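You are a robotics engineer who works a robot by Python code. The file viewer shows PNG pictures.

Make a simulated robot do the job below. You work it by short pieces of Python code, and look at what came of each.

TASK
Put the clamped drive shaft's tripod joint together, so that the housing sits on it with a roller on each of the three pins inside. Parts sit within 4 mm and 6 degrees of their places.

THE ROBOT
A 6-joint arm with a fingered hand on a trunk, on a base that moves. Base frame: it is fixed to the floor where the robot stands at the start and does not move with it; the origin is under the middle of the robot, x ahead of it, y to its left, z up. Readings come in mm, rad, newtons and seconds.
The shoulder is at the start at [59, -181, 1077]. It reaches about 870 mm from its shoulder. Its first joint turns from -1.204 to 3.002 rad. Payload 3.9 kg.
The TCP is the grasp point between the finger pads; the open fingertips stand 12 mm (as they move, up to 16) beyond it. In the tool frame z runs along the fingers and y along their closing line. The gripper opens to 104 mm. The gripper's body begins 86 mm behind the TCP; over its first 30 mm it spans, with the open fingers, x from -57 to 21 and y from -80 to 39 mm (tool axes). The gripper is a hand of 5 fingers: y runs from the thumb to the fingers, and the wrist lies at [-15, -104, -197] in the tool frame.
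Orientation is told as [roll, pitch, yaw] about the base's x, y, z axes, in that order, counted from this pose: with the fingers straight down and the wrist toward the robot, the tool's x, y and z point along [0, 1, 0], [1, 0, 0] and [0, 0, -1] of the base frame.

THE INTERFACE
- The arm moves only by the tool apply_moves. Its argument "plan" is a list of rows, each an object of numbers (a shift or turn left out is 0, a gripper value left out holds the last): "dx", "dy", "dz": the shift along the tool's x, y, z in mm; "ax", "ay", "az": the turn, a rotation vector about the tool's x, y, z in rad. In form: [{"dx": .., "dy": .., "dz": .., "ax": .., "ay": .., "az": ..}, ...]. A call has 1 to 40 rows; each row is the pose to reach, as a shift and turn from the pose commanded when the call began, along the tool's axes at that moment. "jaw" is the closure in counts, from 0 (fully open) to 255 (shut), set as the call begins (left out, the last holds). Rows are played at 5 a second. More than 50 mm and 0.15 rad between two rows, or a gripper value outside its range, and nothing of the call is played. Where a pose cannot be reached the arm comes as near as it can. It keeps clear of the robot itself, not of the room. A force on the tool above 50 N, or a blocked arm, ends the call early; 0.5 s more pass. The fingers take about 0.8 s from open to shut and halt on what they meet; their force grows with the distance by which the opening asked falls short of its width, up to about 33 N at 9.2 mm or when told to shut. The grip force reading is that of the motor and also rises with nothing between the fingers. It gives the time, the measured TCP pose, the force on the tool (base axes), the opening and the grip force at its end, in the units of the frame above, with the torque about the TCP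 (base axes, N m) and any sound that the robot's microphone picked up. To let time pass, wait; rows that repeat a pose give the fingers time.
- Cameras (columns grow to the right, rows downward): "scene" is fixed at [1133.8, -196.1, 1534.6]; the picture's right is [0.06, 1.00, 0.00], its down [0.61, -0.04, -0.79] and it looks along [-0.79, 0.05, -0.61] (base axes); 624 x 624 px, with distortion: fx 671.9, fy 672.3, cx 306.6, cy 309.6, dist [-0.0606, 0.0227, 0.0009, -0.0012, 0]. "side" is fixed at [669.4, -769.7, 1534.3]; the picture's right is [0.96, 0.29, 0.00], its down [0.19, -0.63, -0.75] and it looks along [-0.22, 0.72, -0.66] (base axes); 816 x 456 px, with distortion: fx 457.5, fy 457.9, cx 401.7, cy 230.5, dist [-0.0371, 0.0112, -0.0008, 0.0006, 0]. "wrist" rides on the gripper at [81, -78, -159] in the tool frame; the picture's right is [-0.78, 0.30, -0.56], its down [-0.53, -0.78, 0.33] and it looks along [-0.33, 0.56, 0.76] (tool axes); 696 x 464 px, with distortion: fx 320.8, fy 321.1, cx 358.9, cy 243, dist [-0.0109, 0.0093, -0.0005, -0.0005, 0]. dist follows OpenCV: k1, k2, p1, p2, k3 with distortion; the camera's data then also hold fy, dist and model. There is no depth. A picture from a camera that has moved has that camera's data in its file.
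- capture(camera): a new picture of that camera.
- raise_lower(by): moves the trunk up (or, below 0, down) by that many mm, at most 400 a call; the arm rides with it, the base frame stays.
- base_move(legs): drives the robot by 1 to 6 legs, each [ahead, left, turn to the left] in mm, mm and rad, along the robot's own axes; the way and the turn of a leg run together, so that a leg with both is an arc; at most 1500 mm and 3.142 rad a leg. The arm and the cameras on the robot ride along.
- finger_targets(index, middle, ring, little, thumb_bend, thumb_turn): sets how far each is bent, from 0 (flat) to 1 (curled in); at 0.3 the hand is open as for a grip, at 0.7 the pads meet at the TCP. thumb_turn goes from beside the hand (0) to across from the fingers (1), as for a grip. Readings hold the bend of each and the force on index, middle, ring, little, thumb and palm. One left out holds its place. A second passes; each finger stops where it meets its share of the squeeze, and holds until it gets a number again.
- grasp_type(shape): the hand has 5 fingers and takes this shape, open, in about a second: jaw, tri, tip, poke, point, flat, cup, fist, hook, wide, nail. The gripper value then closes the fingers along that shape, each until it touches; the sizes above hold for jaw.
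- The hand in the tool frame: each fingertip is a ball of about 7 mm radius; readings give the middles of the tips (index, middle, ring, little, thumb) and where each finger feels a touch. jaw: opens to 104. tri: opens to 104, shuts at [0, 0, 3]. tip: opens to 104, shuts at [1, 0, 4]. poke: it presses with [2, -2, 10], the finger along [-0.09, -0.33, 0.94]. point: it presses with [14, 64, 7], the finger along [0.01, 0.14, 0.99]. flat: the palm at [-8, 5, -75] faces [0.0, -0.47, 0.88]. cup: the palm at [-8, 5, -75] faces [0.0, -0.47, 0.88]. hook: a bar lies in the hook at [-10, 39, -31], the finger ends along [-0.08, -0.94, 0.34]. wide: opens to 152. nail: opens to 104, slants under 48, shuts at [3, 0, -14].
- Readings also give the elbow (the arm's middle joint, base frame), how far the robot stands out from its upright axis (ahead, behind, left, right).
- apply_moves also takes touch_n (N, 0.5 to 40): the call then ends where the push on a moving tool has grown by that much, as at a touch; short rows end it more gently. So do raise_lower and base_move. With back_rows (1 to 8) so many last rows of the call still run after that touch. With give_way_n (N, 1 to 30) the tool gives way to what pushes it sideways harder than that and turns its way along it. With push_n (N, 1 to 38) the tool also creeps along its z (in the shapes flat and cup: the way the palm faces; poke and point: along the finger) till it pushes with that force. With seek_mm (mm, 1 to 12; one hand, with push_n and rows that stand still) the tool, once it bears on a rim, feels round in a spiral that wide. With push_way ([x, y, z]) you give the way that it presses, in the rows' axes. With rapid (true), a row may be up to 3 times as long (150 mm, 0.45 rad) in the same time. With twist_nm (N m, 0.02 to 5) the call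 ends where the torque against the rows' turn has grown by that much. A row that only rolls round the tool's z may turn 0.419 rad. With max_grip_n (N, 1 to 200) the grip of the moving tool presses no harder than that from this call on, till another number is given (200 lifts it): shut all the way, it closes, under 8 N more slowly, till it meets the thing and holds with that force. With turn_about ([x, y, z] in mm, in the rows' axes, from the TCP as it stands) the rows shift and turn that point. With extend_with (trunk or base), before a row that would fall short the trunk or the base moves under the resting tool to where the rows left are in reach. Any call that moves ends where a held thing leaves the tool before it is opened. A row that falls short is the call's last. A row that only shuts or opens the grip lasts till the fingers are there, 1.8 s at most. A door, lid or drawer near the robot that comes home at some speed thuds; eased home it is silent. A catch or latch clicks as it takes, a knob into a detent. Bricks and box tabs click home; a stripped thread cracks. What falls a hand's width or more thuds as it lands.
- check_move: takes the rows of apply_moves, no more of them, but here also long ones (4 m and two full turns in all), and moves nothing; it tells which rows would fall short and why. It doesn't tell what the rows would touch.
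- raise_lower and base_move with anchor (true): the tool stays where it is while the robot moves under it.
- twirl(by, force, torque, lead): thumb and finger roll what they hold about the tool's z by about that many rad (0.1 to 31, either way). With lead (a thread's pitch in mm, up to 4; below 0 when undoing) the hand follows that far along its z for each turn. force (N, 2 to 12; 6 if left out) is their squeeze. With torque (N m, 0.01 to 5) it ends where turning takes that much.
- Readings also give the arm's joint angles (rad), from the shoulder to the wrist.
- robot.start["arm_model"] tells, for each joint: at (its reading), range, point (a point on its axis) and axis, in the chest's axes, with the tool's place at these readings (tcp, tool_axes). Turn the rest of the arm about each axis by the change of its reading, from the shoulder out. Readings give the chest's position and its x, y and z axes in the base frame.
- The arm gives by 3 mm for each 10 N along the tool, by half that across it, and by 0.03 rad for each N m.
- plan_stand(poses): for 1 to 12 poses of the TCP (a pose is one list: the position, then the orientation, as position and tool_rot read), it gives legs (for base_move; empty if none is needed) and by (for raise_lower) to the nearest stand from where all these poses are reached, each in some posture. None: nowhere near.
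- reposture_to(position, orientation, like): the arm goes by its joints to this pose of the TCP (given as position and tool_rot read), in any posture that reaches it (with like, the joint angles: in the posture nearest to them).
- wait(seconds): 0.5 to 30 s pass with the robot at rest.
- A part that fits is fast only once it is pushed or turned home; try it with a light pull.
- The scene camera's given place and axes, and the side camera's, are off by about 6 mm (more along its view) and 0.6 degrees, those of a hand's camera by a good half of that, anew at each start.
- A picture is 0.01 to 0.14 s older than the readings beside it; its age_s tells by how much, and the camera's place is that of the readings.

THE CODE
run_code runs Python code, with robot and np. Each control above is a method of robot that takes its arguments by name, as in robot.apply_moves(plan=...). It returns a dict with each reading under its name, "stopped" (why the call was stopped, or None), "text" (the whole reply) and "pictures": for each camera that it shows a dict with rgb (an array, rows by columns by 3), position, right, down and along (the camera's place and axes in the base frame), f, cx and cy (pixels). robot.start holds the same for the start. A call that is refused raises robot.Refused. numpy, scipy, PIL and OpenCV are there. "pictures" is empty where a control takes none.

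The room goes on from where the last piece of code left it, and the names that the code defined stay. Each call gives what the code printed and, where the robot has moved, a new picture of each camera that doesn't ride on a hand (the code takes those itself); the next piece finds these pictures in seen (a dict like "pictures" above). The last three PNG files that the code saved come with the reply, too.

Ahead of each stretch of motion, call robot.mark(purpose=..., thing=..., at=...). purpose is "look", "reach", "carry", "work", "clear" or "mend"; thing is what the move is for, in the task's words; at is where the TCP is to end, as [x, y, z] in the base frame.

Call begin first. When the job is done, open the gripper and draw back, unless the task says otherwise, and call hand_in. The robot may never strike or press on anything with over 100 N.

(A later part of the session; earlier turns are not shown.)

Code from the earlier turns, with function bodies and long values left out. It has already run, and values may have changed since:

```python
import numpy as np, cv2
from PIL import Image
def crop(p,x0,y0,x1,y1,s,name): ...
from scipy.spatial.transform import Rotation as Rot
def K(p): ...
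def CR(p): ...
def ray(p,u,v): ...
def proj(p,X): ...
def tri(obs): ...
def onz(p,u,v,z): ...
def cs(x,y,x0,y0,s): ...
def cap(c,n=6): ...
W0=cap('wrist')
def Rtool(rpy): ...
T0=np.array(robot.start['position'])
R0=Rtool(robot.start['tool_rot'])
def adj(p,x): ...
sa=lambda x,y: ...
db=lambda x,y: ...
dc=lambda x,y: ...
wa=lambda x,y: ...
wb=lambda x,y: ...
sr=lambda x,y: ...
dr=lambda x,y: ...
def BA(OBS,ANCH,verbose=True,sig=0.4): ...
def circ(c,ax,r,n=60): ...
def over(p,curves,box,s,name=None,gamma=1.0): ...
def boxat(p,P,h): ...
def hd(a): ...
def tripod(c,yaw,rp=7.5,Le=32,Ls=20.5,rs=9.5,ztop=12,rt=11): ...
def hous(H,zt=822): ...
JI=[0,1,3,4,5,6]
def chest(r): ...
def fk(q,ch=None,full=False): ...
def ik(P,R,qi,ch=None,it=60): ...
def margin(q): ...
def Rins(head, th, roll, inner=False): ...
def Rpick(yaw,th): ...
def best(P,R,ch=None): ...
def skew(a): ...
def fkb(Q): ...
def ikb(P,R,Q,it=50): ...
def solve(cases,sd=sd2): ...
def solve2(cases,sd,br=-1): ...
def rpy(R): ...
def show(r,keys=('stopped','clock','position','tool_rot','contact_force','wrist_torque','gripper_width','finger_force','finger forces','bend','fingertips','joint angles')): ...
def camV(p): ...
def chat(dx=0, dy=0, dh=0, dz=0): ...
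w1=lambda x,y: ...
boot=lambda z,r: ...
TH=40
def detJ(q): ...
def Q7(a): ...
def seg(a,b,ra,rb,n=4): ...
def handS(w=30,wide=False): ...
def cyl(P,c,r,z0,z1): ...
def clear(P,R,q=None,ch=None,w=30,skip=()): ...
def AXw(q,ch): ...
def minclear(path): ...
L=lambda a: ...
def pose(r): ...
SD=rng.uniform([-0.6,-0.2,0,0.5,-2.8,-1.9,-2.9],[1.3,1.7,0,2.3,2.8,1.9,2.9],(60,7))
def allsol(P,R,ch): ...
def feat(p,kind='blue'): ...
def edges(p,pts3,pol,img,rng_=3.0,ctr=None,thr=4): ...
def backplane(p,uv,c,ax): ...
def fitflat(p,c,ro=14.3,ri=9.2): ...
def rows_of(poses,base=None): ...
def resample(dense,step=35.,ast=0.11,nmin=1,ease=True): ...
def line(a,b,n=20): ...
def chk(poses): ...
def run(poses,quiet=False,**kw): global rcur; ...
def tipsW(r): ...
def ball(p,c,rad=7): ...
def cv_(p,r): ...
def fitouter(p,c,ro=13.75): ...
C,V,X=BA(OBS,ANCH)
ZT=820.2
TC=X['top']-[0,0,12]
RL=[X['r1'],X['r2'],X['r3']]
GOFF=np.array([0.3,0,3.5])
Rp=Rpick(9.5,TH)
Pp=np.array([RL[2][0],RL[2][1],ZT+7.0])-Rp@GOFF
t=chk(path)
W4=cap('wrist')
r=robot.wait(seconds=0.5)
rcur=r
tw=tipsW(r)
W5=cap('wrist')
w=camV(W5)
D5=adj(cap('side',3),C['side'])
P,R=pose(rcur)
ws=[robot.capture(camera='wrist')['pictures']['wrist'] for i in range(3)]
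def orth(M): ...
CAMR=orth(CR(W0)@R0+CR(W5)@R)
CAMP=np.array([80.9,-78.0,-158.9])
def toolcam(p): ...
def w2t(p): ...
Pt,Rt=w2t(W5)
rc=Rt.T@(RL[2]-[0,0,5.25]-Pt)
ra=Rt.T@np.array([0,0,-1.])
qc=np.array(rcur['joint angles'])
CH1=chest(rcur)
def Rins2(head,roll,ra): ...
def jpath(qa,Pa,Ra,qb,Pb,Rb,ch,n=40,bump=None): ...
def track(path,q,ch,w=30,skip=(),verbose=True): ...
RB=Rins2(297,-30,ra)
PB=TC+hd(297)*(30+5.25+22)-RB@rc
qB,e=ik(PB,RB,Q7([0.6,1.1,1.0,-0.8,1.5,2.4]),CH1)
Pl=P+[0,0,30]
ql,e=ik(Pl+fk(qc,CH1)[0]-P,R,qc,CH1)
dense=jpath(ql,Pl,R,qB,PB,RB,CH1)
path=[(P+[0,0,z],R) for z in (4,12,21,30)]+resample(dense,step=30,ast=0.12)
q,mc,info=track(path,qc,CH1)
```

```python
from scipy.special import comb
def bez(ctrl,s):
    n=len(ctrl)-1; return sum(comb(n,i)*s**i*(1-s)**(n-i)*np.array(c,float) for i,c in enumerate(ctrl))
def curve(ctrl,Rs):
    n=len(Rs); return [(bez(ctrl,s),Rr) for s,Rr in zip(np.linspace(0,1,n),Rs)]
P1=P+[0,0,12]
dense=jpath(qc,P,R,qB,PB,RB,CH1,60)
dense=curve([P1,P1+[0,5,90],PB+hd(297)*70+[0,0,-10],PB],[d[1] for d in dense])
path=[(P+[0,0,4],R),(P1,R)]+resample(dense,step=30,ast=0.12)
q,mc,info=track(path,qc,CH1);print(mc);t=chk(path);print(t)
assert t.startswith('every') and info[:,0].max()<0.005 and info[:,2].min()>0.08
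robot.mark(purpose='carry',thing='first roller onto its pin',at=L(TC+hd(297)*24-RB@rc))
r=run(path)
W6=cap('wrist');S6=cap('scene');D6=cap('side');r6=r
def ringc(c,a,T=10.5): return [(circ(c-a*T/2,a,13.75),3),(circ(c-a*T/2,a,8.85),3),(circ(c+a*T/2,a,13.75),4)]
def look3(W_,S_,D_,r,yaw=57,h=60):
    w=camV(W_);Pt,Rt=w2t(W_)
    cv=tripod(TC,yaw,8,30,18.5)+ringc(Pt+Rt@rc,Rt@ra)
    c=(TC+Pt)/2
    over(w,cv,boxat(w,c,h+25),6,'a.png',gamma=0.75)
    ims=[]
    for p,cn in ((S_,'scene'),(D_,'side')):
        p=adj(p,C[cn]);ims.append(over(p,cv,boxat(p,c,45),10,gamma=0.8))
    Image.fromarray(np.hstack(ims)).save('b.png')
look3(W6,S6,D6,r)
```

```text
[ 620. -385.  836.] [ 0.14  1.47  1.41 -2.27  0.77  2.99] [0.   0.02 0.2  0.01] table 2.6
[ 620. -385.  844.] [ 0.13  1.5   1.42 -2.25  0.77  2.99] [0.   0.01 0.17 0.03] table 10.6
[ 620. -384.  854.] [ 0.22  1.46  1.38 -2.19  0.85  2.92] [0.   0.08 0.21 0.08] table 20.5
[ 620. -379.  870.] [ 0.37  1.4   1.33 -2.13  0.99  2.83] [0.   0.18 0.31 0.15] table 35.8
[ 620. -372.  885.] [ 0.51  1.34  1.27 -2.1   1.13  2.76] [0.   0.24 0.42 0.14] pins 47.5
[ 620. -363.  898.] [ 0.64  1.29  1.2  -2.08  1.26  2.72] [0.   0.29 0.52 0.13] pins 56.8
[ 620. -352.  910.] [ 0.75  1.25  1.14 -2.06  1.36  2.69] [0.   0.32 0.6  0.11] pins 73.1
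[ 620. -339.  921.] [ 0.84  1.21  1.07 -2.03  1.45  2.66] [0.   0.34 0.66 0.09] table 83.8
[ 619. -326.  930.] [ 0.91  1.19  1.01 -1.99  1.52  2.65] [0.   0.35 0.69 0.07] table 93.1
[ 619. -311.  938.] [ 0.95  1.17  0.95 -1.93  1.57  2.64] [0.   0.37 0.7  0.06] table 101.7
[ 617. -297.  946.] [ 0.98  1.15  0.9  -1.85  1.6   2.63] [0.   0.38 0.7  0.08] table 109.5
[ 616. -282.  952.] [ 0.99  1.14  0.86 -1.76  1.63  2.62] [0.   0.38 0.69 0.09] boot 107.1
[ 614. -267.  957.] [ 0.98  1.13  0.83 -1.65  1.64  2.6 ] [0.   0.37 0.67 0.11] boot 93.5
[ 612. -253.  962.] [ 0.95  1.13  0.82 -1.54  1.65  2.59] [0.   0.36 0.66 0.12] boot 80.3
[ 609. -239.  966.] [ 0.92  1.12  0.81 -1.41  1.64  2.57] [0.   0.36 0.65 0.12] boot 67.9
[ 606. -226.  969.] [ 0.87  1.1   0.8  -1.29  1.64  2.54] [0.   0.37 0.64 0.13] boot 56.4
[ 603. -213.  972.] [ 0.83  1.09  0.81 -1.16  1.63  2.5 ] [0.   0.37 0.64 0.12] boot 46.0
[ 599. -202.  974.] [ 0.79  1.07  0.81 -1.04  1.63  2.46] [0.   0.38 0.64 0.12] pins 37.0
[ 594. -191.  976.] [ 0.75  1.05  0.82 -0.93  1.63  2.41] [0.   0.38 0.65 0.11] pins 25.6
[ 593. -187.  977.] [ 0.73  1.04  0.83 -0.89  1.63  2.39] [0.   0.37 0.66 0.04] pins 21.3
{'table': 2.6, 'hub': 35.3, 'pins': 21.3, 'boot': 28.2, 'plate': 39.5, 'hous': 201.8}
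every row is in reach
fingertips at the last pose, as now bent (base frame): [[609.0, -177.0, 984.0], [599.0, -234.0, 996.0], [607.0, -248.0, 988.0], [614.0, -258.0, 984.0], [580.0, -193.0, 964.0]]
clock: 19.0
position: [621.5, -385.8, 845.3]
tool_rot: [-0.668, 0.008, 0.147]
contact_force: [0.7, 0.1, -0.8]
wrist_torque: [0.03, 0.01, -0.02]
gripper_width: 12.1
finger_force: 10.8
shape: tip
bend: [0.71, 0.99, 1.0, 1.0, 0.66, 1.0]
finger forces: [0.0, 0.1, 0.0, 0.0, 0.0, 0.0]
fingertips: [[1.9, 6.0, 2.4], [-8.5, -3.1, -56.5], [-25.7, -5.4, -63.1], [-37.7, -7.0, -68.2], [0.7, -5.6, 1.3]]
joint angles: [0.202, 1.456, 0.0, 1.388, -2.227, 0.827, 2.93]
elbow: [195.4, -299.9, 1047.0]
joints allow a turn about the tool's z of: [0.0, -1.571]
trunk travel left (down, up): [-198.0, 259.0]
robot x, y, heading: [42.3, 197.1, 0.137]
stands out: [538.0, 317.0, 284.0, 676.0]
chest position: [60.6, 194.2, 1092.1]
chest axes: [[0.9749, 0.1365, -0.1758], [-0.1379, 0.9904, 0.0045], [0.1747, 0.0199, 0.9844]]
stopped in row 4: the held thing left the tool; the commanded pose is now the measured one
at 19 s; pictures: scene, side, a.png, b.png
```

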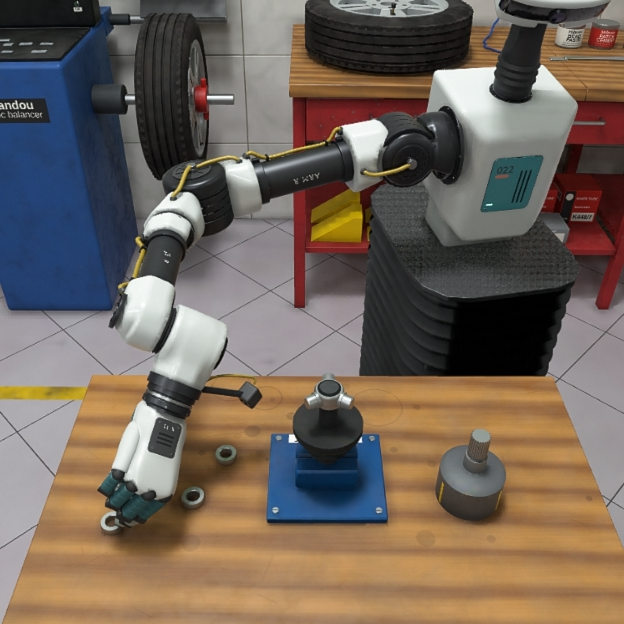

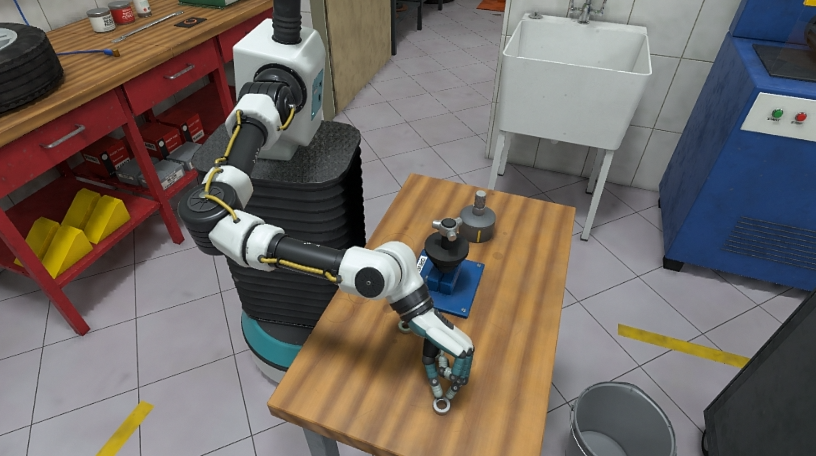

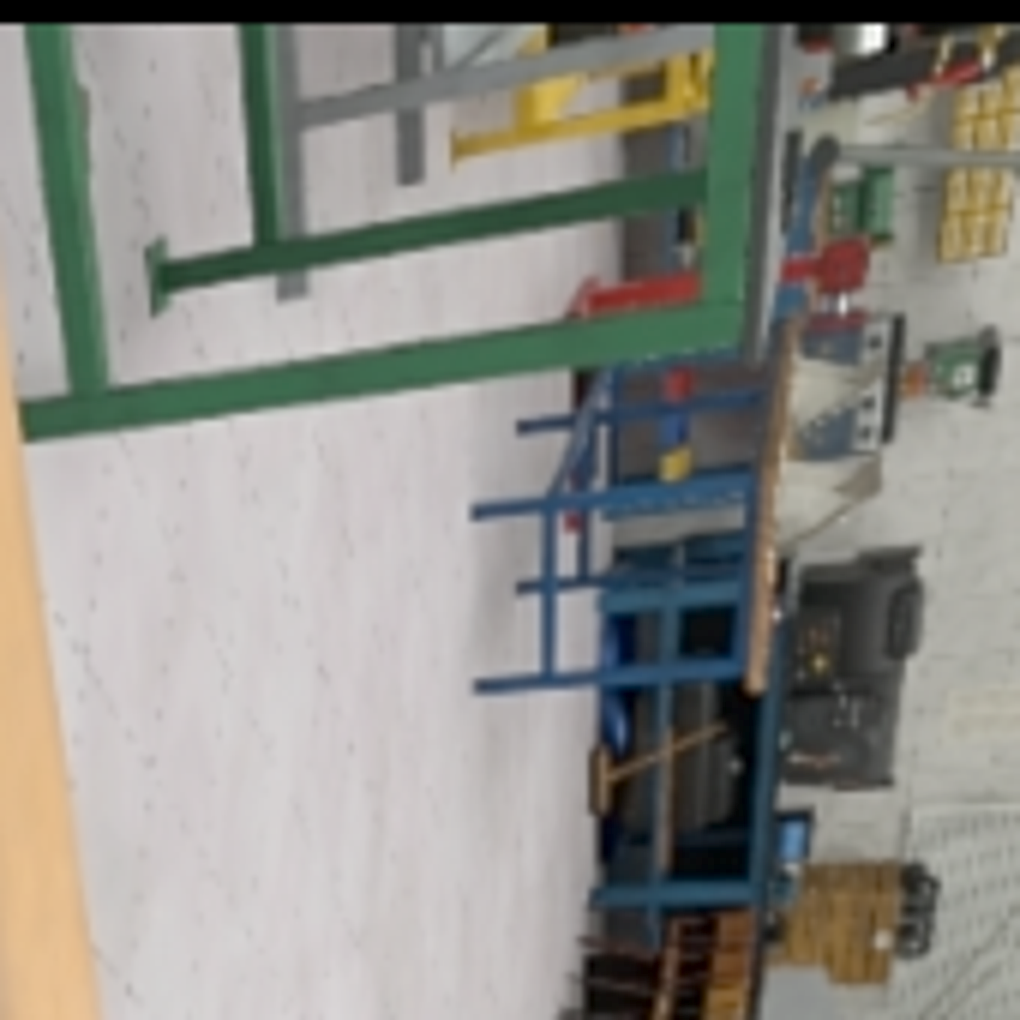

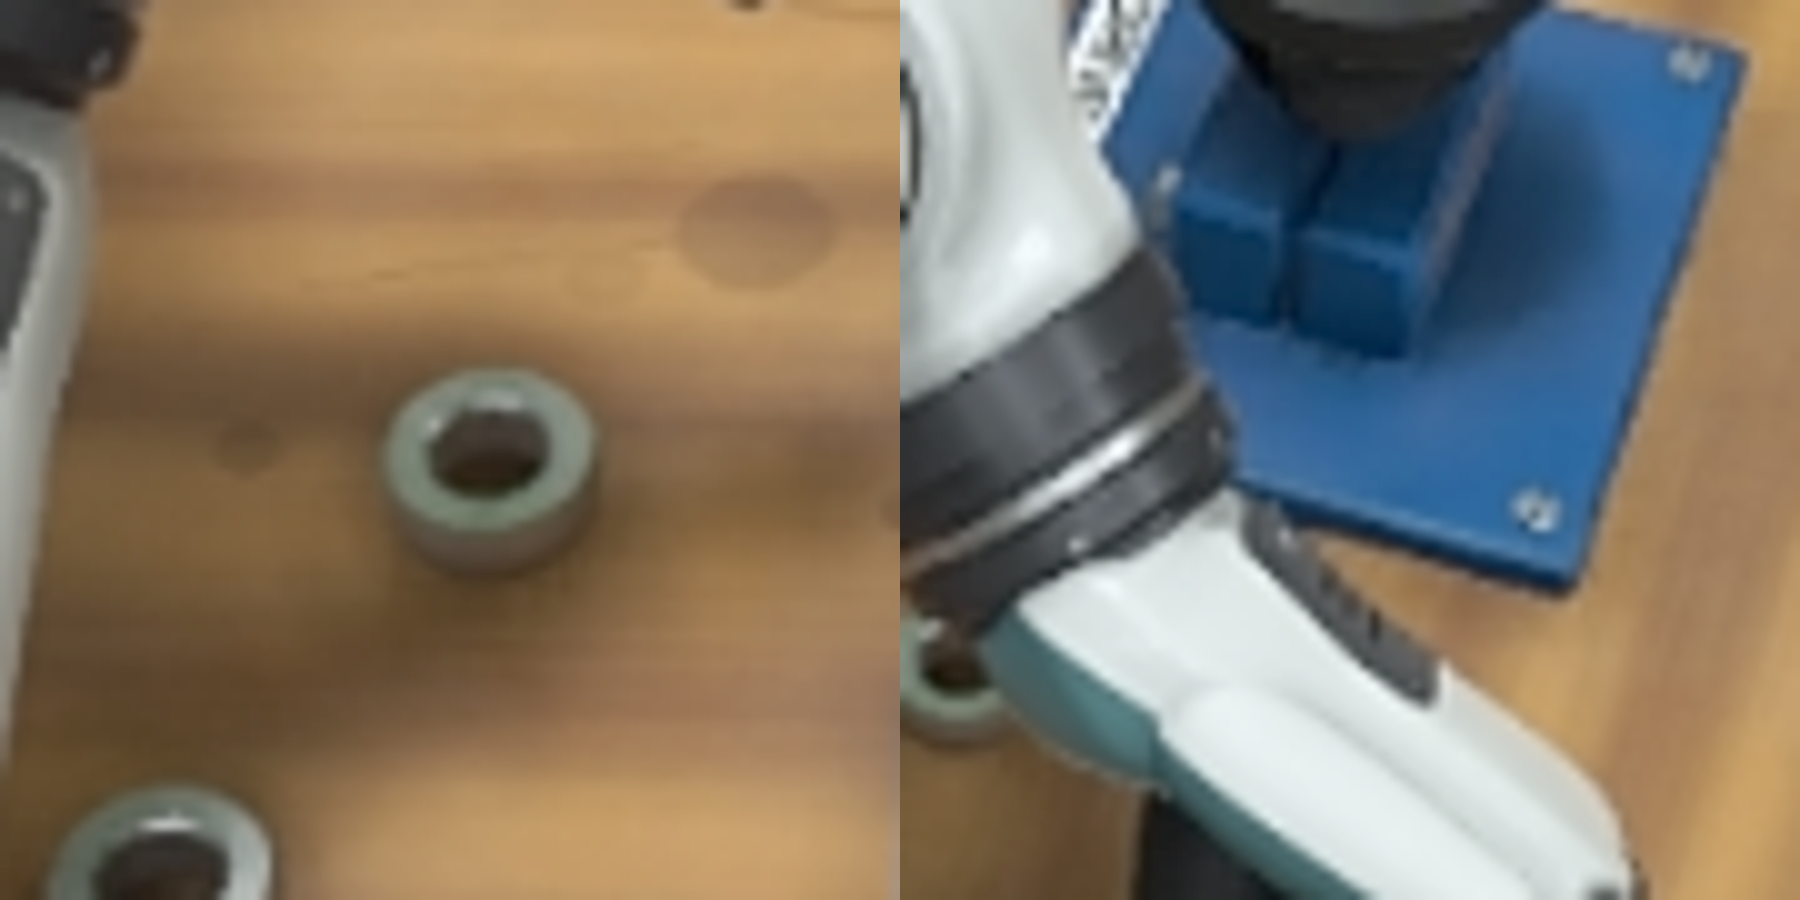

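```python
Sx=adj(S6,C['scene']);Dx=adj(D6,C['side'])
c=onz(Dx,442,405,830.75);print(c,fitflat(Dx,c))
qc=np.array(rcur['joint angles']);CH1=chest(rcur)
GN=np.array([2,0,-4.])
def scan(nm,h,th,ch,rolls):
    o=[]
    n=len(SD[:30]);Ps=[];Rs=[]
    for ro in rolls:
        R=Rins(h,th,ro);Ps.append(TC+hd(h)*35-R@GN);Rs.append(R)
    Q,e=ikb(np.repeat([ch[1].T@(p-ch[0]) for p in Ps],n,0),np.repeat([ch[1].T@r_ for r_ in Rs],n,0),np.tile(SD[:30],(len(rolls),1)),60)
    Q=Q.reshape(len(rolls),n,7);e=e.reshape(len(rolls),n)
    for i,ro in enumerate(rolls):
        seen_=[]
        for q in Q[i][e[i]<1e-3]:
            if any(np.abs(q-a).max()<0.05 for a in seen_): continue
            seen_.append(q)
            if margin(q)<0.1 or abs(detJ(q))<0.2: continue
            c=clear(TC+hd(h)*24-Rs[i]@GOFF*2,Rs[i],q,ch,36,('pins','hub'))
            k=min(c,key=c.get)
            if c[k]>-8: print('   ',nm,'th',th,'roll',ro,q[JI].round(1),'m',round(margin(q),2),'det',round(detJ(q),2),k,c[k])
for lab,ch in (('now',CH1),('up170',chat(42,197,7.85,170))):
    print(lab)
    for th in (0,15):
        scan('B',297,th,ch,[-60,-40,-20,0,20,40])
        scan('A',177,th,ch,[-150,-120,-60,-30,0,30,60,90,120,150,180])
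        scan('C',57,th,ch,[90,105,120,135,150,165,180])
```

```text
[ 624.6  -399.96  830.75] (array([ 623.12, -398.81,  830.75]), np.float64(13.601695710370223), np.float64(8.435673949810138), np.float64(0.4716148634079453))
now
    B th 0 roll 0 [ 0.9  1.   0.9  2.4 -1.8  0.2] m 0.18 det -0.7 boot 16.0
    B th 0 roll 20 [-1.   2.1  0.9  0.7  1.8  2.7] m 0.15 det -0.73 boot 10.9
    B th 0 roll 20 [ 0.9  1.   1.   2.2 -1.9  0.6] m 0.14 det -0.71 boot 10.9
    B th 0 roll 40 [-1.   2.3  0.6 -2.4 -1.9  0.1] m 0.12 det 0.64 boot 7.3
    A th 0 roll 0 [-0.   0.3  2.4 -0.9 -1.2  2.5] m 0.16 det -0.26 table 9.4
    B th 15 roll -40 [ 0.9  1.   0.8  2.6 -1.8 -0.5] m 0.18 det -0.67 boot 16.5
    B th 15 roll -20 [-1.   2.1  1.   0.9  1.8  1.9] m 0.1 det -0.71 boot 28.5
    B th 15 roll -20 [ 0.8  1.   0.9  2.4 -1.8 -0.2] m 0.25 det -0.73 boot 28.5
    B th 15 roll 0 [-0.9  2.1  1.   0.7  1.7  2.3] m 0.22 det -0.74 boot 27.2
    B th 15 roll 0 [-1.   2.3  0.6 -2.2 -1.9 -0.6] m 0.14 det 0.68 boot 27.2
    B th 15 roll 0 [ 0.9  1.   1.   2.2 -1.8  0.2] m 0.2 det -0.72 boot 27.2
    B th 15 roll 20 [-0.9  2.1  0.9  0.5  1.7  2.6] m 0.25 det -0.76 boot 21.8
    B th 15 roll 20 [-1.   2.3  0.6 -2.4 -1.8 -0.3] m 0.17 det 0.67 boot 21.8
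    B th 15 roll 40 [-1.   2.2  0.7  0.4  1.8  2.9] m 0.13 det -0.7 boot 16.7
    A th 15 roll -30 [-0.   0.4  2.3 -1.1 -1.1  2.1] m 0.19 det -0.28 table 1.5
up170
    A th 0 roll -150 [-0.5  0.8  1.8  0.5  0.7 -0.9] m 0.61 det 0.29 table 15.3
    A th 0 roll -150 [-0.5  1.1  1.6 -2.5 -0.9  2.4] m 0.39 det -0.61 table 15.3
    A th 0 roll -120 [-0.4  0.6  1.7  0.5  0.8 -0.5] m 0.73 det 0.54 boot 3.8
    A th 0 roll -120 [-0.4  0.9  1.5 -2.5 -1.   2.8] m 0.24 det -0.93 boot 3.8
    A th 0 roll -60 [-0.3  0.4  1.9  1.1  0.8 -0.3] m 0.59 det 0.6 boot 3.1
    A th 0 roll -30 [-0.3  0.4  2.1  1.6  0.9 -0.4] m 0.43 det 0.62 boot 18.8
    A th 0 roll 0 [-0.3  0.5  2.2  2.2  1.1 -0.3] m 0.3 det 0.61 boot 16.0
    A th 0 roll 30 [-0.3  0.7  2.3  2.7  1.3  0.1] m 0.17 det 0.52 boot 8.5
    C th 0 roll 120 [ 0.8 -0.   0.7 -1.  -1.9 -0.7] m 0.12 det -1.38 boot 3.3
    C th 0 roll 135 [ 0.7 -0.   0.8 -1.2 -1.8 -0.6] m 0.2 det -1.52 boot 9.9
    C th 0 roll 150 [0.6 0.  1.3 1.8 1.8 2.4] m 0.2 det 1.32 hous 1.1
    C th 0 roll 150 [ 0.7 -0.1  0.9 -1.3 -1.7 -0.4] m 0.28 det -1.58 hous 1.1
    A th 15 roll -120 [-0.3  0.4  1.7  0.5  0.9 -0.8] m 0.79 det 0.68 table -3.9
    A th 15 roll -120 [-0.3  0.7  1.5 -2.4 -1.1  2.5] m 0.43 det -1.12 table -3.9
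    A th 15 roll -60 [-0.3  0.3  2.   1.4  0.9 -0.8] m 0.46 det 0.6 boot 5.6
    A th 15 roll -30 [-0.3  0.4  2.2  2.   1.1 -0.8] m 0.31 det 0.6 boot 22.8
    A th 15 roll -30 [-0.3  0.3  1.8 -1.5 -0.9  2.7] m 0.26 det -0.82 table 11.5
    A th 15 roll 0 [-0.3  0.7  2.3  2.5  1.4 -0.5] m 0.22 det 0.53 boot 27.2
    A th 15 roll 0 [-0.3  0.2  2.  -1.  -1.   2.6] m 0.36 det -0.58 boot 27.2
    A th 15 roll 30 [-0.2  0.3  2.2 -0.5 -1.2  2.8] m 0.24 det -0.43 boot 18.8
    A th 15 roll 60 [-0.4  0.7  2.3  0.  -1.1 -2.9] m 0.11 det -0.21 boot 8.8
    A th 15 roll 180 [-0.5  0.8  1.8  0.3  0.7 -1.3] m 0.62 det 0.3 table 3.3
    A th 15 roll 180 [-0.5  1.2  1.6 -2.6 -0.8  1.9] m 0.28 det -0.56 table 3.3
    C th 15 roll 105 [ 0.7 -0.1  0.9 -1.  -1.9 -1.1] m 0.15 det -1.51 boot -2.5
    C th 15 roll 120 [0.6 0.  1.4 1.9 1.9 1.8] m 0.14 det 1.29 boot -0.3
    C th 15 roll 120 [ 0.7 -0.1  0.9 -1.2 -1.8 -1. ] m 0.25 det -1.59 boot -0.3
    C th 15 roll 135 [ 0.6 -0.   1.4  1.8  1.7  2. ] m 0.26 det 1.34 boot 5.2
    C th 15 roll 135 [ 0.6 -0.1  0.9 -1.3 -1.7 -0.7] m 0.33 det -1.61 boot 5.2
    C th 15 roll 150 [ 0.5 -0.   1.4  1.6  1.7  2.3] m 0.35 det 1.36 hous 6.2
    C th 15 roll 150 [ 0.6 -0.1  0.9 -1.5 -1.6 -0.5] m 0.34 det -1.6 hous 6.2
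at 19 s; pictures: none, as the robot has not moved
```

```python
RL[2]=np.array([623.1,-398.8,830.75])
def scanpick(i,th,ch,yaws):
    for y in yaws:
        R=Rpick(y,th);P=RL[i]-[0,0,4]-R@GN
        for q in allsol(P,R,ch):
            if margin(q)<0.1 or abs(detJ(q))<0.2: continue
            c=clear(P,R,q,ch,40,('table',));k=min(c,key=c.get)
            print('   r',i+1,'th',th,'yaw',y,q[JI].round(1),'m',round(margin(q),2),'det',round(detJ(q),2),k,c[k])
for lab,ch in (('now',CH1),('right100',chat(42,97,7.85,9)),('up170',chat(42,197,7.85,170))):
    print(lab)
    scanpick(2,5,ch,[-60,-30,0,30,60])
for lab,ch in (('right70',chat(45,127,7.85,9)),('right130',chat(45,67,7.85,9)),('turn0',chat(45,127,0,9)),('turn-8',chat(45,197,-8,9))):
    print(lab)
    scan('B',297,5,ch,[-40,-20,0,20])
```

```text
now
   r 3 th 5 yaw -60 [ 0.8  1.1  1.1 -2.7  1.4 -2.5] m 0.13 det 0.88 pins 101.4
   r 3 th 5 yaw -60 [ 0.7  0.8  1.2  0.2 -1.5  0.8] m 0.48 det -0.8 boot 33.7
   r 3 th 5 yaw -60 [-0.7  2.1  1.  -1.3  0.7 -2.1] m 0.42 det -0.63 pins 101.4
   r 3 th 5 yaw -60 [-0.7  2.1  1.4  1.3 -0.8  1.7] m 0.47 det 0.54 boot 55.5
   r 3 th 5 yaw -30 [-0.6  1.9  1.  -1.1  0.5 -2.9] m 0.13 det -0.35 boot 87.0
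   r 3 th 5 yaw -30 [ 0.5  1.1  1.4  0.7 -1.3  0.5] m 0.75 det -0.5 pins 68.9
   r 3 th 5 yaw -30 [-0.5  1.9  1.5  1.2 -0.5  1.1] m 0.67 det 0.29 boot 87.0
   r 3 th 5 yaw 0 [ 0.5  1.2  1.3  1.1 -1.1 -0.2] m 0.89 det -0.41 boot 108.9
   r 3 th 5 yaw 0 [ 0.6  1.2  0.8 -1.8  1.1  2.5] m 0.5 det 0.52 boot 108.9
   r 3 th 5 yaw 0 [-0.6  1.9  1.  -0.3  0.5  2.2] m 0.51 det -0.32 boot 108.9
   r 3 th 5 yaw 30 [ 1.1  1.1  0.3 -2.   1.4  1.7] m 0.26 det 0.34 plate 149.6
   r 3 th 5 yaw 30 [ 1.   1.   0.8  1.2 -1.4 -1. ] m 0.57 det -0.44 plate 149.6
right100
   r 3 th 5 yaw -60 [-0.7  2.3  1.3 -1.5  0.8 -1.7] m 0.28 det -0.76 pins 101.4
   r 3 th 5 yaw -60 [ 0.7  0.7  1.5  0.  -1.7  0.9] m 0.26 det -0.89 pins 37.8
   r 3 th 5 yaw -60 [-0.6  2.2  1.7  1.2 -0.9  2. ] m 0.36 det 0.64 boot 74.2
   r 3 th 5 yaw -30 [ 0.5  1.2  1.4 -2.4  1.3 -2.7] m 0.34 det 0.68 boot 87.0
   r 3 th 5 yaw -30 [-0.5  2.1  1.3 -1.6  0.5 -2.3] m 0.5 det -0.39 boot 87.0
   r 3 th 5 yaw -30 [ 0.5  0.9  1.7  0.5 -1.5  0.7] m 0.55 det -0.55 pins 73.5
   r 3 th 5 yaw -30 [-0.4  1.9  1.7  0.9 -0.7  1.5] m 0.65 det 0.38 boot 87.0
   r 3 th 5 yaw 0 [ 0.3  1.2  1.6  1.  -1.1  0.2] m 0.87 det -0.32 boot 108.9
   r 3 th 5 yaw 0 [-0.4  1.9  1.3 -1.   0.4  2.8] m 0.17 det -0.27 boot 108.9
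   r 3 th 5 yaw 30 [-0.6  1.9  1.2 -0.2  0.6  1.7] m 0.54 det -0.42 plate 149.6
   r 3 th 5 yaw 30 [ 0.6  1.1  1.  -1.7  1.2  2.1] m 0.76 det 0.67 plate 149.6
   r 3 th 5 yaw 30 [ 0.5  1.2  1.4  1.4 -1.2 -0.6] m 0.78 det -0.48 plate 149.6
   r 3 th 5 yaw 60 [ 1.   1.   0.5 -1.9  1.6  1.4] m 0.37 det 0.67 plate 129.3
   r 3 th 5 yaw 60 [ 0.9  1.   1.   1.3 -1.7 -1.3] m 0.32 det -0.64 plate 129.3
   r 3 th 5 yaw 60 [-1.   2.3  0.7 -2.8 -1.2 -1.9] m 0.11 det 0.62 plate 129.3
   r 3 th 5 yaw 60 [-1.   2.1  0.8  0.3  1.1  1.1] m 0.18 det -0.64 plate 129.3
up170
   r 3 th 5 yaw -60 [ 0.7  0.6  0.6 -0.1 -1.   0.9] m 0.55 det -0.56 pins 24.7
   r 3 th 5 yaw -30 [ 0.5  0.7  0.8  0.4 -0.9  0.3] m 0.77 det -0.59 pins 65.6
   r 3 th 5 yaw 0 [ 0.7  0.8  0.6  0.9 -0.9 -0.7] m 0.54 det -0.28 boot 108.9
right70
    B th 5 roll -40 [ 0.8  0.9  1.   2.7 -1.7 -0.4] m 0.19 det -0.96 boot 14.1
    B th 5 roll -20 [-1.   2.2  1.2  1.   1.8  1.9] m 0.14 det -0.89 boot 23.3
    B th 5 roll -20 [ 0.7  0.8  0.9 -0.8  1.7  2.8] m 0.16 det 0.96 table -2.0
    B th 5 roll -20 [ 0.7  1.   1.2  2.6 -1.6 -0.1] m 0.3 det -0.93 boot 23.3
    B th 5 roll 0 [-0.9  2.1  1.3  0.8  1.6  2.2] m 0.28 det -0.87 boot 19.8
    B th 5 roll 0 [-0.9  2.3  0.9 -2.2 -1.7 -0.6] m 0.23 det 0.94 boot 19.8
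    B th 5 roll 0 [ 0.7  1.   1.3  2.4 -1.6  0.3] m 0.45 det -0.87 boot 19.8
    B th 5 roll 20 [-0.8  2.1  1.3  0.5  1.5  2.6] m 0.37 det -0.87 boot 14.6
    B th 5 roll 20 [ 0.8  0.9  0.9 -1.1  1.8 -2.8] m 0.18 det 0.93 boot 14.6
    B th 5 roll 20 [-0.8  2.3  1.  -2.4 -1.6 -0.3] m 0.25 det 0.94 boot 14.6
    B th 5 roll 20 [ 0.7  1.   1.3  2.2 -1.7  0.6] m 0.35 det -0.84 boot 14.6
right130
    B th 5 roll -40 [ 0.7  0.8  1.2  2.7 -1.5 -0.4] m 0.2 det -1.09 boot 14.1
    B th 5 roll -20 [-0.9  2.2  1.4  1.   1.6  1.8] m 0.23 det -0.95 boot 23.3
    B th 5 roll -20 [-1.   2.4  1.  -1.9 -1.8 -1. ] m 0.18 det 1.1 boot 23.3
    B th 5 roll -20 [ 0.6  0.9  1.4  2.5 -1.4 -0. ] m 0.32 det -0.96 boot 23.3
    B th 5 roll 0 [-0.8  2.2  1.5  0.8  1.4  2.2] m 0.36 det -0.87 boot 19.8
    B th 5 roll 0 [-0.8  2.4  1.1 -2.2 -1.6 -0.7] m 0.21 det 1.06 boot 19.8
    B th 5 roll 0 [ 0.6  1.   1.5  2.4 -1.4  0.4] m 0.48 det -0.87 boot 19.8
    B th 5 roll 20 [-0.7  2.1  1.5  0.6  1.3  2.6] m 0.41 det -0.86 boot 14.6
    B th 5 roll 20 [ 0.7  0.8  1.1 -1.1  1.7 -2.7] m 0.3 det 1.05 boot 14.6
    B th 5 roll 20 [-0.7  2.4  1.2 -2.4 -1.5 -0.4] m 0.19 det 1.04 boot 14.6
    B th 5 roll 20 [ 0.7  1.   1.5  2.2 -1.5  0.7] m 0.5 det -0.85 boot 14.6
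turn0
    B th 5 roll -40 [ 1.   0.7  0.9  2.4 -1.8 -0.3] m 0.24 det -1.0 boot 14.1
    B th 5 roll -20 [ 0.9  0.6  0.7 -1.   1.8  2.8] m 0.16 det 1.07 table -2.0
    B th 5 roll -20 [ 0.9  0.7  1.1  2.3 -1.7  0. ] m 0.34 det -1.09 boot 23.3
    B th 5 roll 0 [ 0.9  0.8  1.2  2.2 -1.7  0.4] m 0.32 det -1.08 boot 19.8
    B th 5 roll 0 [-1.   2.4  1.2  0.9  1.7  2.2] m 0.15 det -1.08 boot 19.8
    B th 5 roll 20 [ 0.9  0.7  1.3  2.  -1.8  0.7] m 0.2 det -1.05 boot 14.6
    B th 5 roll 20 [-0.9  2.4  1.2  0.7  1.5  2.6] m 0.2 det -1.1 boot 14.6
turn-8
at 19 s; pictures: none, as the robot has not moved
```

```python
Rp=Rpick(-5,0);Pp=np.array([RL[2][0],RL[2][1],ZT+32])
a=pose(rcur)
dense=curve([a[0],a[0]+[0,-3,14],Pp+[0,0,10],Pp],[d[1] for d in line(a,(Pp,Rp),30)])
path=resample(dense,step=20,ast=0.12)
q,mc,info=track(path,qc,CH1,104);print(mc);t=chk(path);print(t)
assert t.startswith('every') and info[:,0].max()<0.005 and info[:,2].min()>0.08
robot.mark(purpose='mend',thing='first roller, which slipped from the pinch',at=L(Pp-[0,0,28]))
r=robot.grasp_type(shape='nail');rcur=r;show(r)
r=run(path+[path[-1]],jaw=152)
W7=cap('wrist');D7=cap('side',3);S7=cap('scene',3)
def lookpick(W_,D_,S_,r,i):
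    w=camV(W_)
    over(w,cv_(w,r)+[circ(RL[i],[0,0,1],13.75)],boxat(w,RL[i]+[0,0,10],80),6,'a.png',gamma=0.7)
    ims=[]
    for p,c in ((S_,'scene'),(D_,'side')):
        p=adj(p,C[c]); ims.append(over(p,cv_(p,r)+[circ(RL[i],[0,0,1],13.75)],boxat(p,RL[i]+[0,0,20],45),9,gamma=0.8))
    Image.fromarray(np.hstack(ims)).save('b.png')
lookpick(W7,D7,S7,r,2)
```

```text
[ 622. -387.  849.] [ 0.24  1.45  1.34 -2.14  0.84  2.88] [0.   0.12 0.23 0.09] table 15.4
[ 622. -389.  854.] [ 0.31  1.41  1.26 -2.04  0.89  2.81] [0.   0.19 0.26 0.1 ] table 19.3
[ 622. -392.  857.] [ 0.39  1.37  1.18 -1.96  0.96  2.75] [0.   0.25 0.32 0.09] table 21.6
[ 623. -395.  858.] [ 0.48  1.33  1.09 -1.92  1.02  2.71] [0.   0.3  0.39 0.09] table 22.3
[ 623. -397.  857.] [ 0.57  1.28  0.99 -1.89  1.08  2.67] [0.   0.33 0.46 0.1 ] table 21.3
[ 623. -399.  854.] [ 0.65  1.24  0.88 -1.86  1.14  2.65] [0.   0.35 0.5  0.1 ] table 18.6
[ 623. -399.  852.] [ 0.68  1.23  0.84 -1.85  1.16  2.64] [0.   0.36 0.52 0.04] table 17.0
{'table': 15.4, 'hub': 68.2, 'pins': 58.3, 'boot': 42.4, 'plate': 69.7, 'hous': 233.3}
every row is in reach
fingertips at the last pose, as now bent (base frame): [[633.0, -398.0, 850.0], [619.0, -406.0, 903.0], [614.0, -422.0, 912.0], [612.0, -433.0, 918.0], [614.0, -398.0, 850.0]]
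stopped None | clock 20.3 | position [622.0, -385.7, 845.8] | tool_rot [-0.668, 0.006, 0.147] | contact_force [-0.4, -0.5, -0.6] | wrist_torque [-0.01, -0.02, 0.03] | gripper_width 97.8 | finger_force 0.1 | finger forces [0.0, 0.1, 0.1, 0.1, 0.0, 0.1] | bend [0.33, 0.93, 0.95, 0.96, 0.32, 0.97] | fingertips [[0.1, 54.2, 4.3], [-9.2, -4.3, -46.6], [-24.1, -7.2, -55.7], [-36.1, -8.8, -61.7], [0.3, -57.9, 2.2]] | joint angles [0.206, 1.454, 0.0, 1.388, -2.227, 0.829, 2.925] | 
clock: 22.3
position: [623.6, -397.0, 853.2]
tool_rot: [-0.001, 0.0, -0.088]
contact_force: [0.6, -0.5, 0.0]
wrist_torque: [0.0, 0.02, 0.0]
gripper_width: 41.9
finger_force: 0.0
shape: nail
bend: [0.63, 0.93, 0.95, 0.96, 0.41, 1.0]
finger forces: [0.1, 0.1, 0.1, 0.0, 0.0, 0.0]
fingertips: [[1.3, 27.9, -12.5], [-9.2, -4.3, -46.6], [-24.1, -7.2, -55.7], [-36.1, -8.8, -61.7], [1.7, -28.7, -15.1]]
joint angles: [0.672, 1.232, 0.0, 0.853, -1.854, 1.155, 2.646]
elbow: [242.3, -272.8, 1004.1]
joints allow a turn about the tool's z of: [0.175, -0.524]
trunk travel left (down, up): [-198.0, 259.0]
robot x, y, heading: [42.3, 197.2, 0.137]
stands out: [562.0, 317.0, 284.0, 756.0]
chest position: [60.8, 193.9, 1092.1]
chest axes: [[0.9749, 0.1366, -0.1758], [-0.1379, 0.9904, 0.0047], [0.1748, 0.0196, 0.9844]]
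at 22 s; pictures: scene, side, a.png, b.png
```

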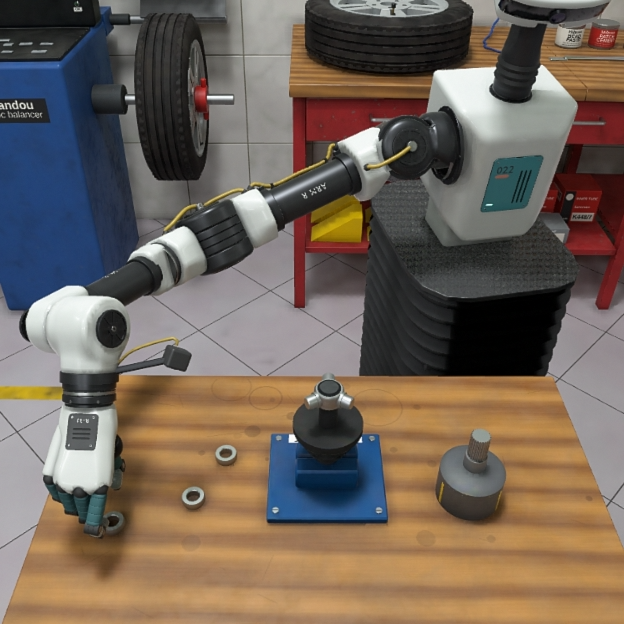

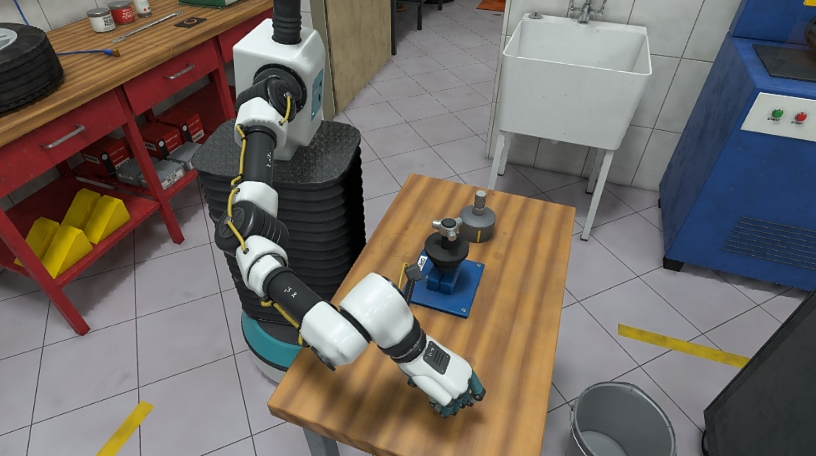

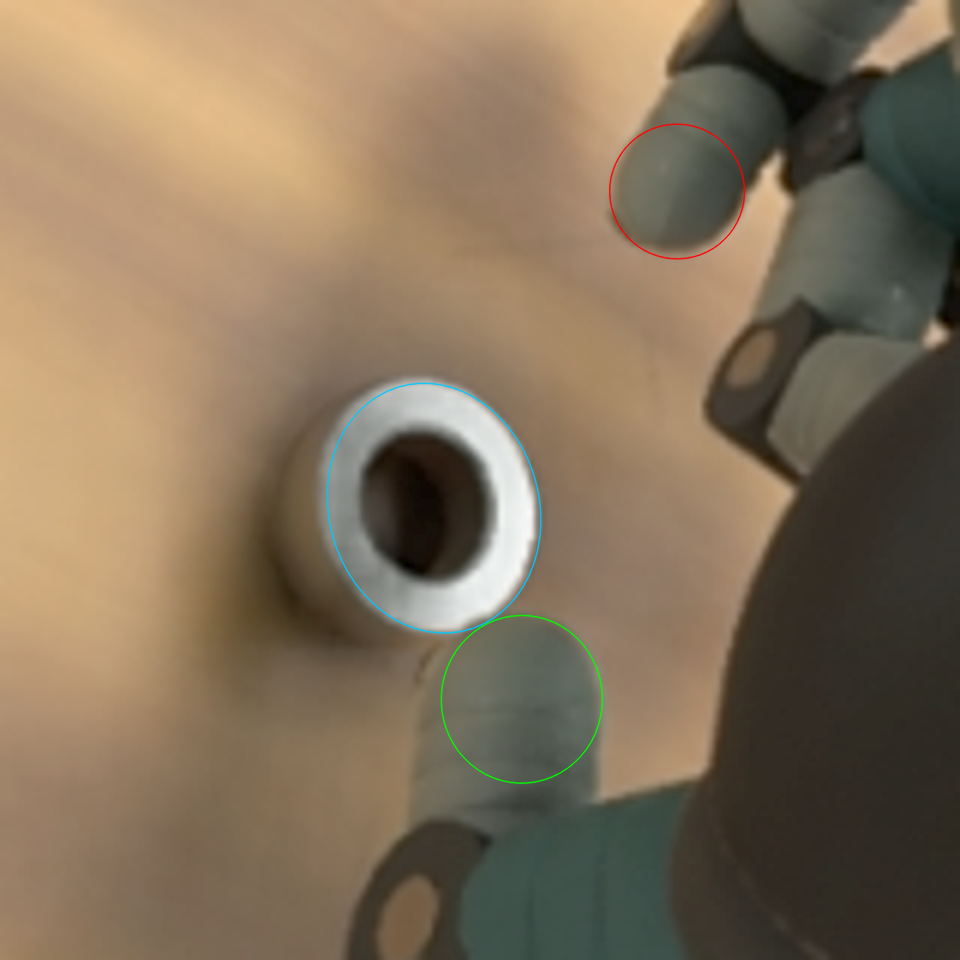

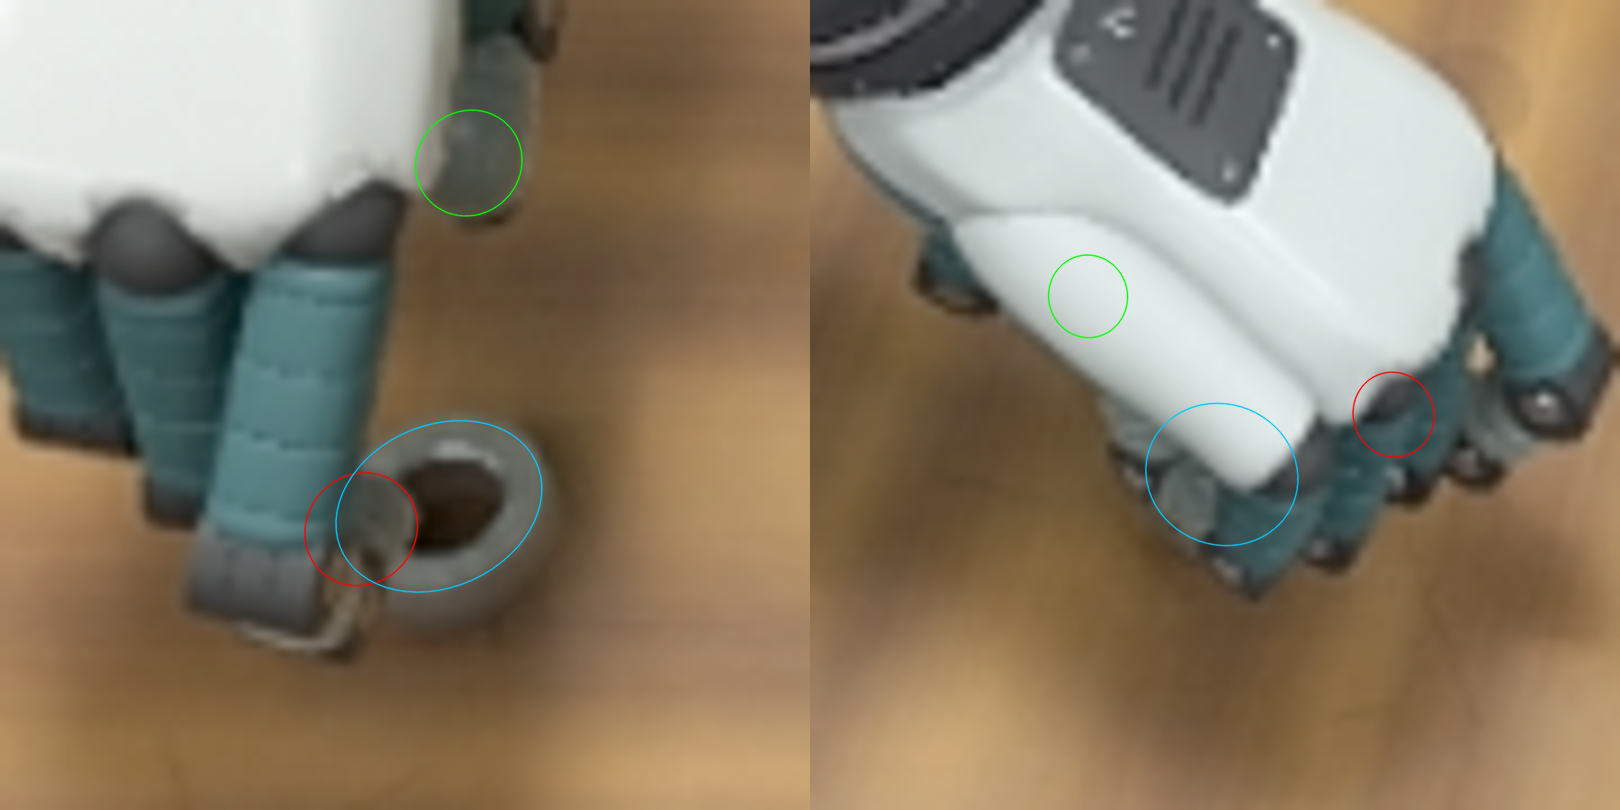

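```python
w=camV(W7);b=boxat(w,RL[2]+[0,0,10],80);tc=toolcam(W7)
for nm,(x,y) in {'mid DIP cap':(752,358),'mid PIP cap':(835,128),'DIP low':(708,400),'idx DIP':(700,20)}.items():
    o,d=ray(tc,*cs(x,y,b[0],b[1],6))
    print(nm,[ (o+d*(xx-o[0])/d[0]).round(1) for xx in (0,-3,-6)])
f=fitflat(w,RL[2]);print(f,fitouter(w,RL[2]))
Pt,Rt=w2t(W7);print(Pt,pose(rcur)[0],Rt.T@(f[0]-Pt))
print(fitflat(adj(S7,C['scene']),RL[2]))
over(tc,[np.array([p]) for p in rcur['fingertips']],(280,170,480,400),5,'a.png',gamma=0.55)
```

```text
mid DIP cap [array([  0. ,   3.2, -33.3]), array([ -3. ,   6.3, -28.7]), array([ -6. ,   9.3, -24.1])]
mid PIP cap [array([  0. ,  28.4, -36.3]), array([ -3. ,  32.3, -31.8]), array([ -6. ,  36.3, -27.3])]
DIP low [array([  0. ,   0.1, -28.2]), array([ -3. ,   3.1, -23.5]), array([ -6. ,   6. , -18.7])]
idx DIP [array([ 0. , 58.5, -3.2]), array([-3. , 63.6,  2.5]), array([-6. , 68.6,  8.2])]
(array([ 622.95, -397.81,  830.75]), np.float64(13.802339209815166), np.float64(8.767522651865221), np.float64(0.14421625923436965)) (array([ 622.98, -397.8 ,  830.75]), np.float64(13.806304051026691), np.float64(0.13825635976598522))
[ 623.11 -397.4   852.1 ] [ 623.6 -397.   853.2] [-0.37 -0.15 21.35]
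(array([ 622.82, -398.45,  830.75]), np.float64(13.843685766851292), np.float64(8.252525009883449), np.float64(0.44822338791942834))
at 22 s; pictures: a.png
```

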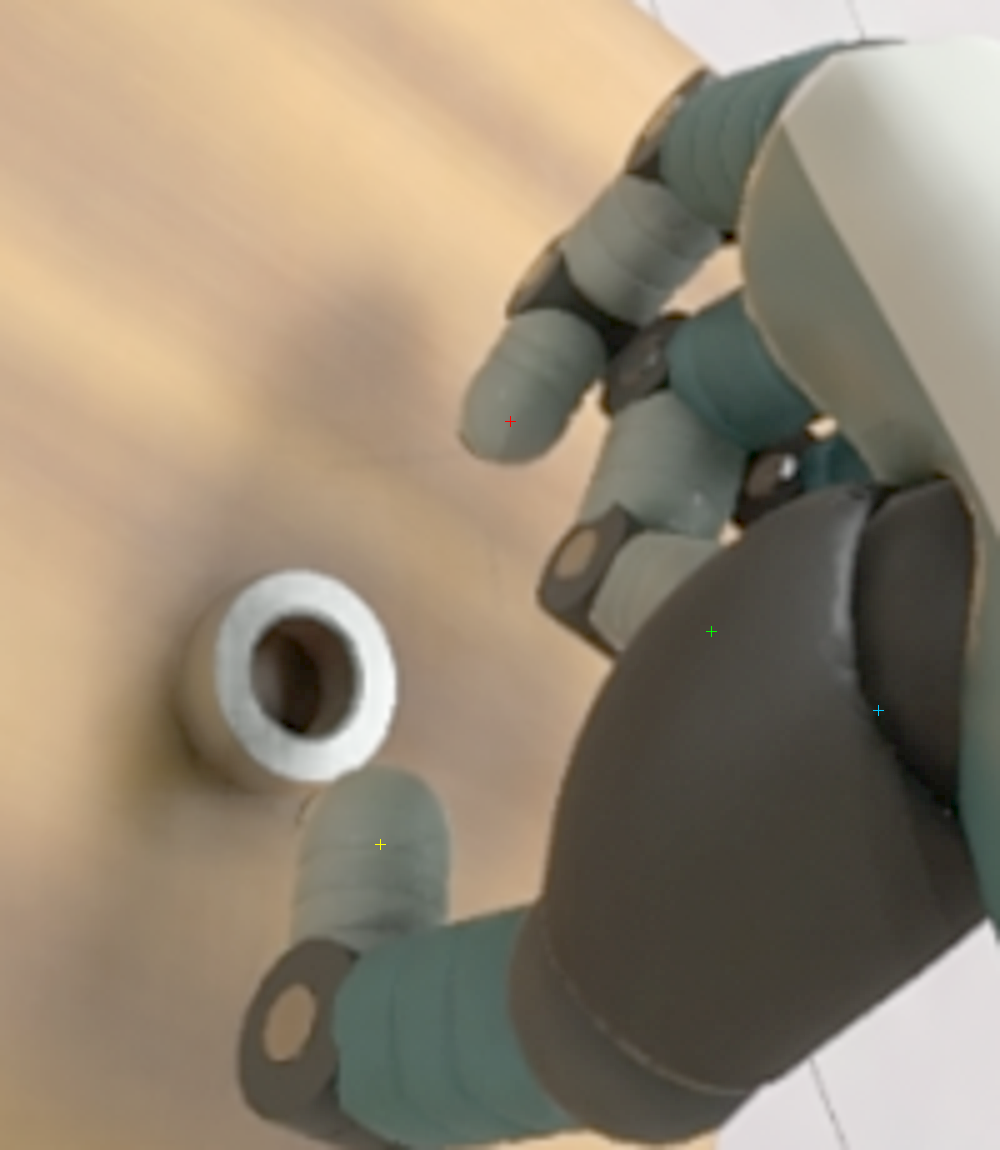

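```python
RL[2]=np.array([622.95,-398.0,830.75])
GN=np.array([1.5,-0.4,0])
a=pose(rcur)
Pg=np.array([RL[2][0],RL[2][1],0])-Rp@GN
path=[(np.r_[Pg[:2],z],Rp) for z in (846,836,827,821,819.5)]
t=chk(path);assert t.startswith('every'),t
r=run(path,quiet=True);show(r)
P,R=pose(r);e=Pg-P;e[2]=0;print(e)
r=run([(P+e,R)]*4,push_n=3,quiet=True);print(r['text'])
W8=cap('wrist');D8=cap('side',3);S8=cap('scene',3);lookpick(W8,D8,S8,r,2)
Pt,Rt=w2t(W8);print(Pt,Rt.T@(fitouter(camV(W8),RL[2])[0]-Pt))
```

```text
stopped None | clock 23.7 | position [621.3, -400.2, 820.1] | tool_rot [-0.003, 0.0, -0.086] | contact_force [0.1, 0.2, -0.7] | wrist_torque [0.03, 0.0, -0.02] | gripper_width 41.9 | finger_force 0.1 | finger forces [0.0, 0.0, 0.0, 0.0, 0.0, 0.1] | bend [0.63, 0.93, 0.95, 0.96, 0.41, 1.0] | fingertips [[1.3, 27.9, -12.5], [-9.2, -4.3, -46.6], [-24.1, -7.2, -55.7], [-36.1, -8.8, -61.7], [1.7, -28.7, -15.1]] | joint angles [0.607, 1.206, 0.0, 0.826, -1.817, 1.082, 2.609] | 
[1.92 0.67 0.  ]
clock: 24.8
position: [623.2, -399.3, 815.1]
tool_rot: [-0.003, 0.0, -0.086]
contact_force: [0.6, 0.8, 0.9]
mean force: [0.23, 0.21, -0.15]
wrist_torque: [0.04, -0.02, 0.01]
gripper_width: 41.9
finger_force: 0.0
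shape: nail
bend: [0.63, 0.93, 0.95, 0.96, 0.41, 1.0]
finger forces: [0.4, 0.1, 0.0, 0.0, 0.0, 0.1]
fingertips: [[1.3, 27.9, -12.5], [-9.2, -4.3, -46.6], [-24.1, -7.2, -55.7], [-36.1, -8.8, -61.7], [1.7, -28.7, -15.1]]
touch: [[4.8, 24.3, -5.4], -, -, -, -]
joint angles: [0.621, 1.194, 0.0, 0.813, -1.831, 1.08, 2.601]
elbow: [242.8, -267.4, 989.0]
joints allow a turn about the tool's z of: [0.175, -0.349]
trunk travel left (down, up): [-198.0, 259.0]
robot x, y, heading: [42.3, 197.1, 0.137]
stands out: [563.0, 317.0, 284.0, 758.0]
chest position: [60.8, 194.0, 1092.1]
chest axes: [[0.9749, 0.1366, -0.1759], [-0.1379, 0.9904, 0.0047], [0.1748, 0.0197, 0.9844]]
[ 625.02 -399.88  813.76] [  1.5   -1.09 -17.  ]
at 25 s; pictures: scene, side, a.png, b.png
```

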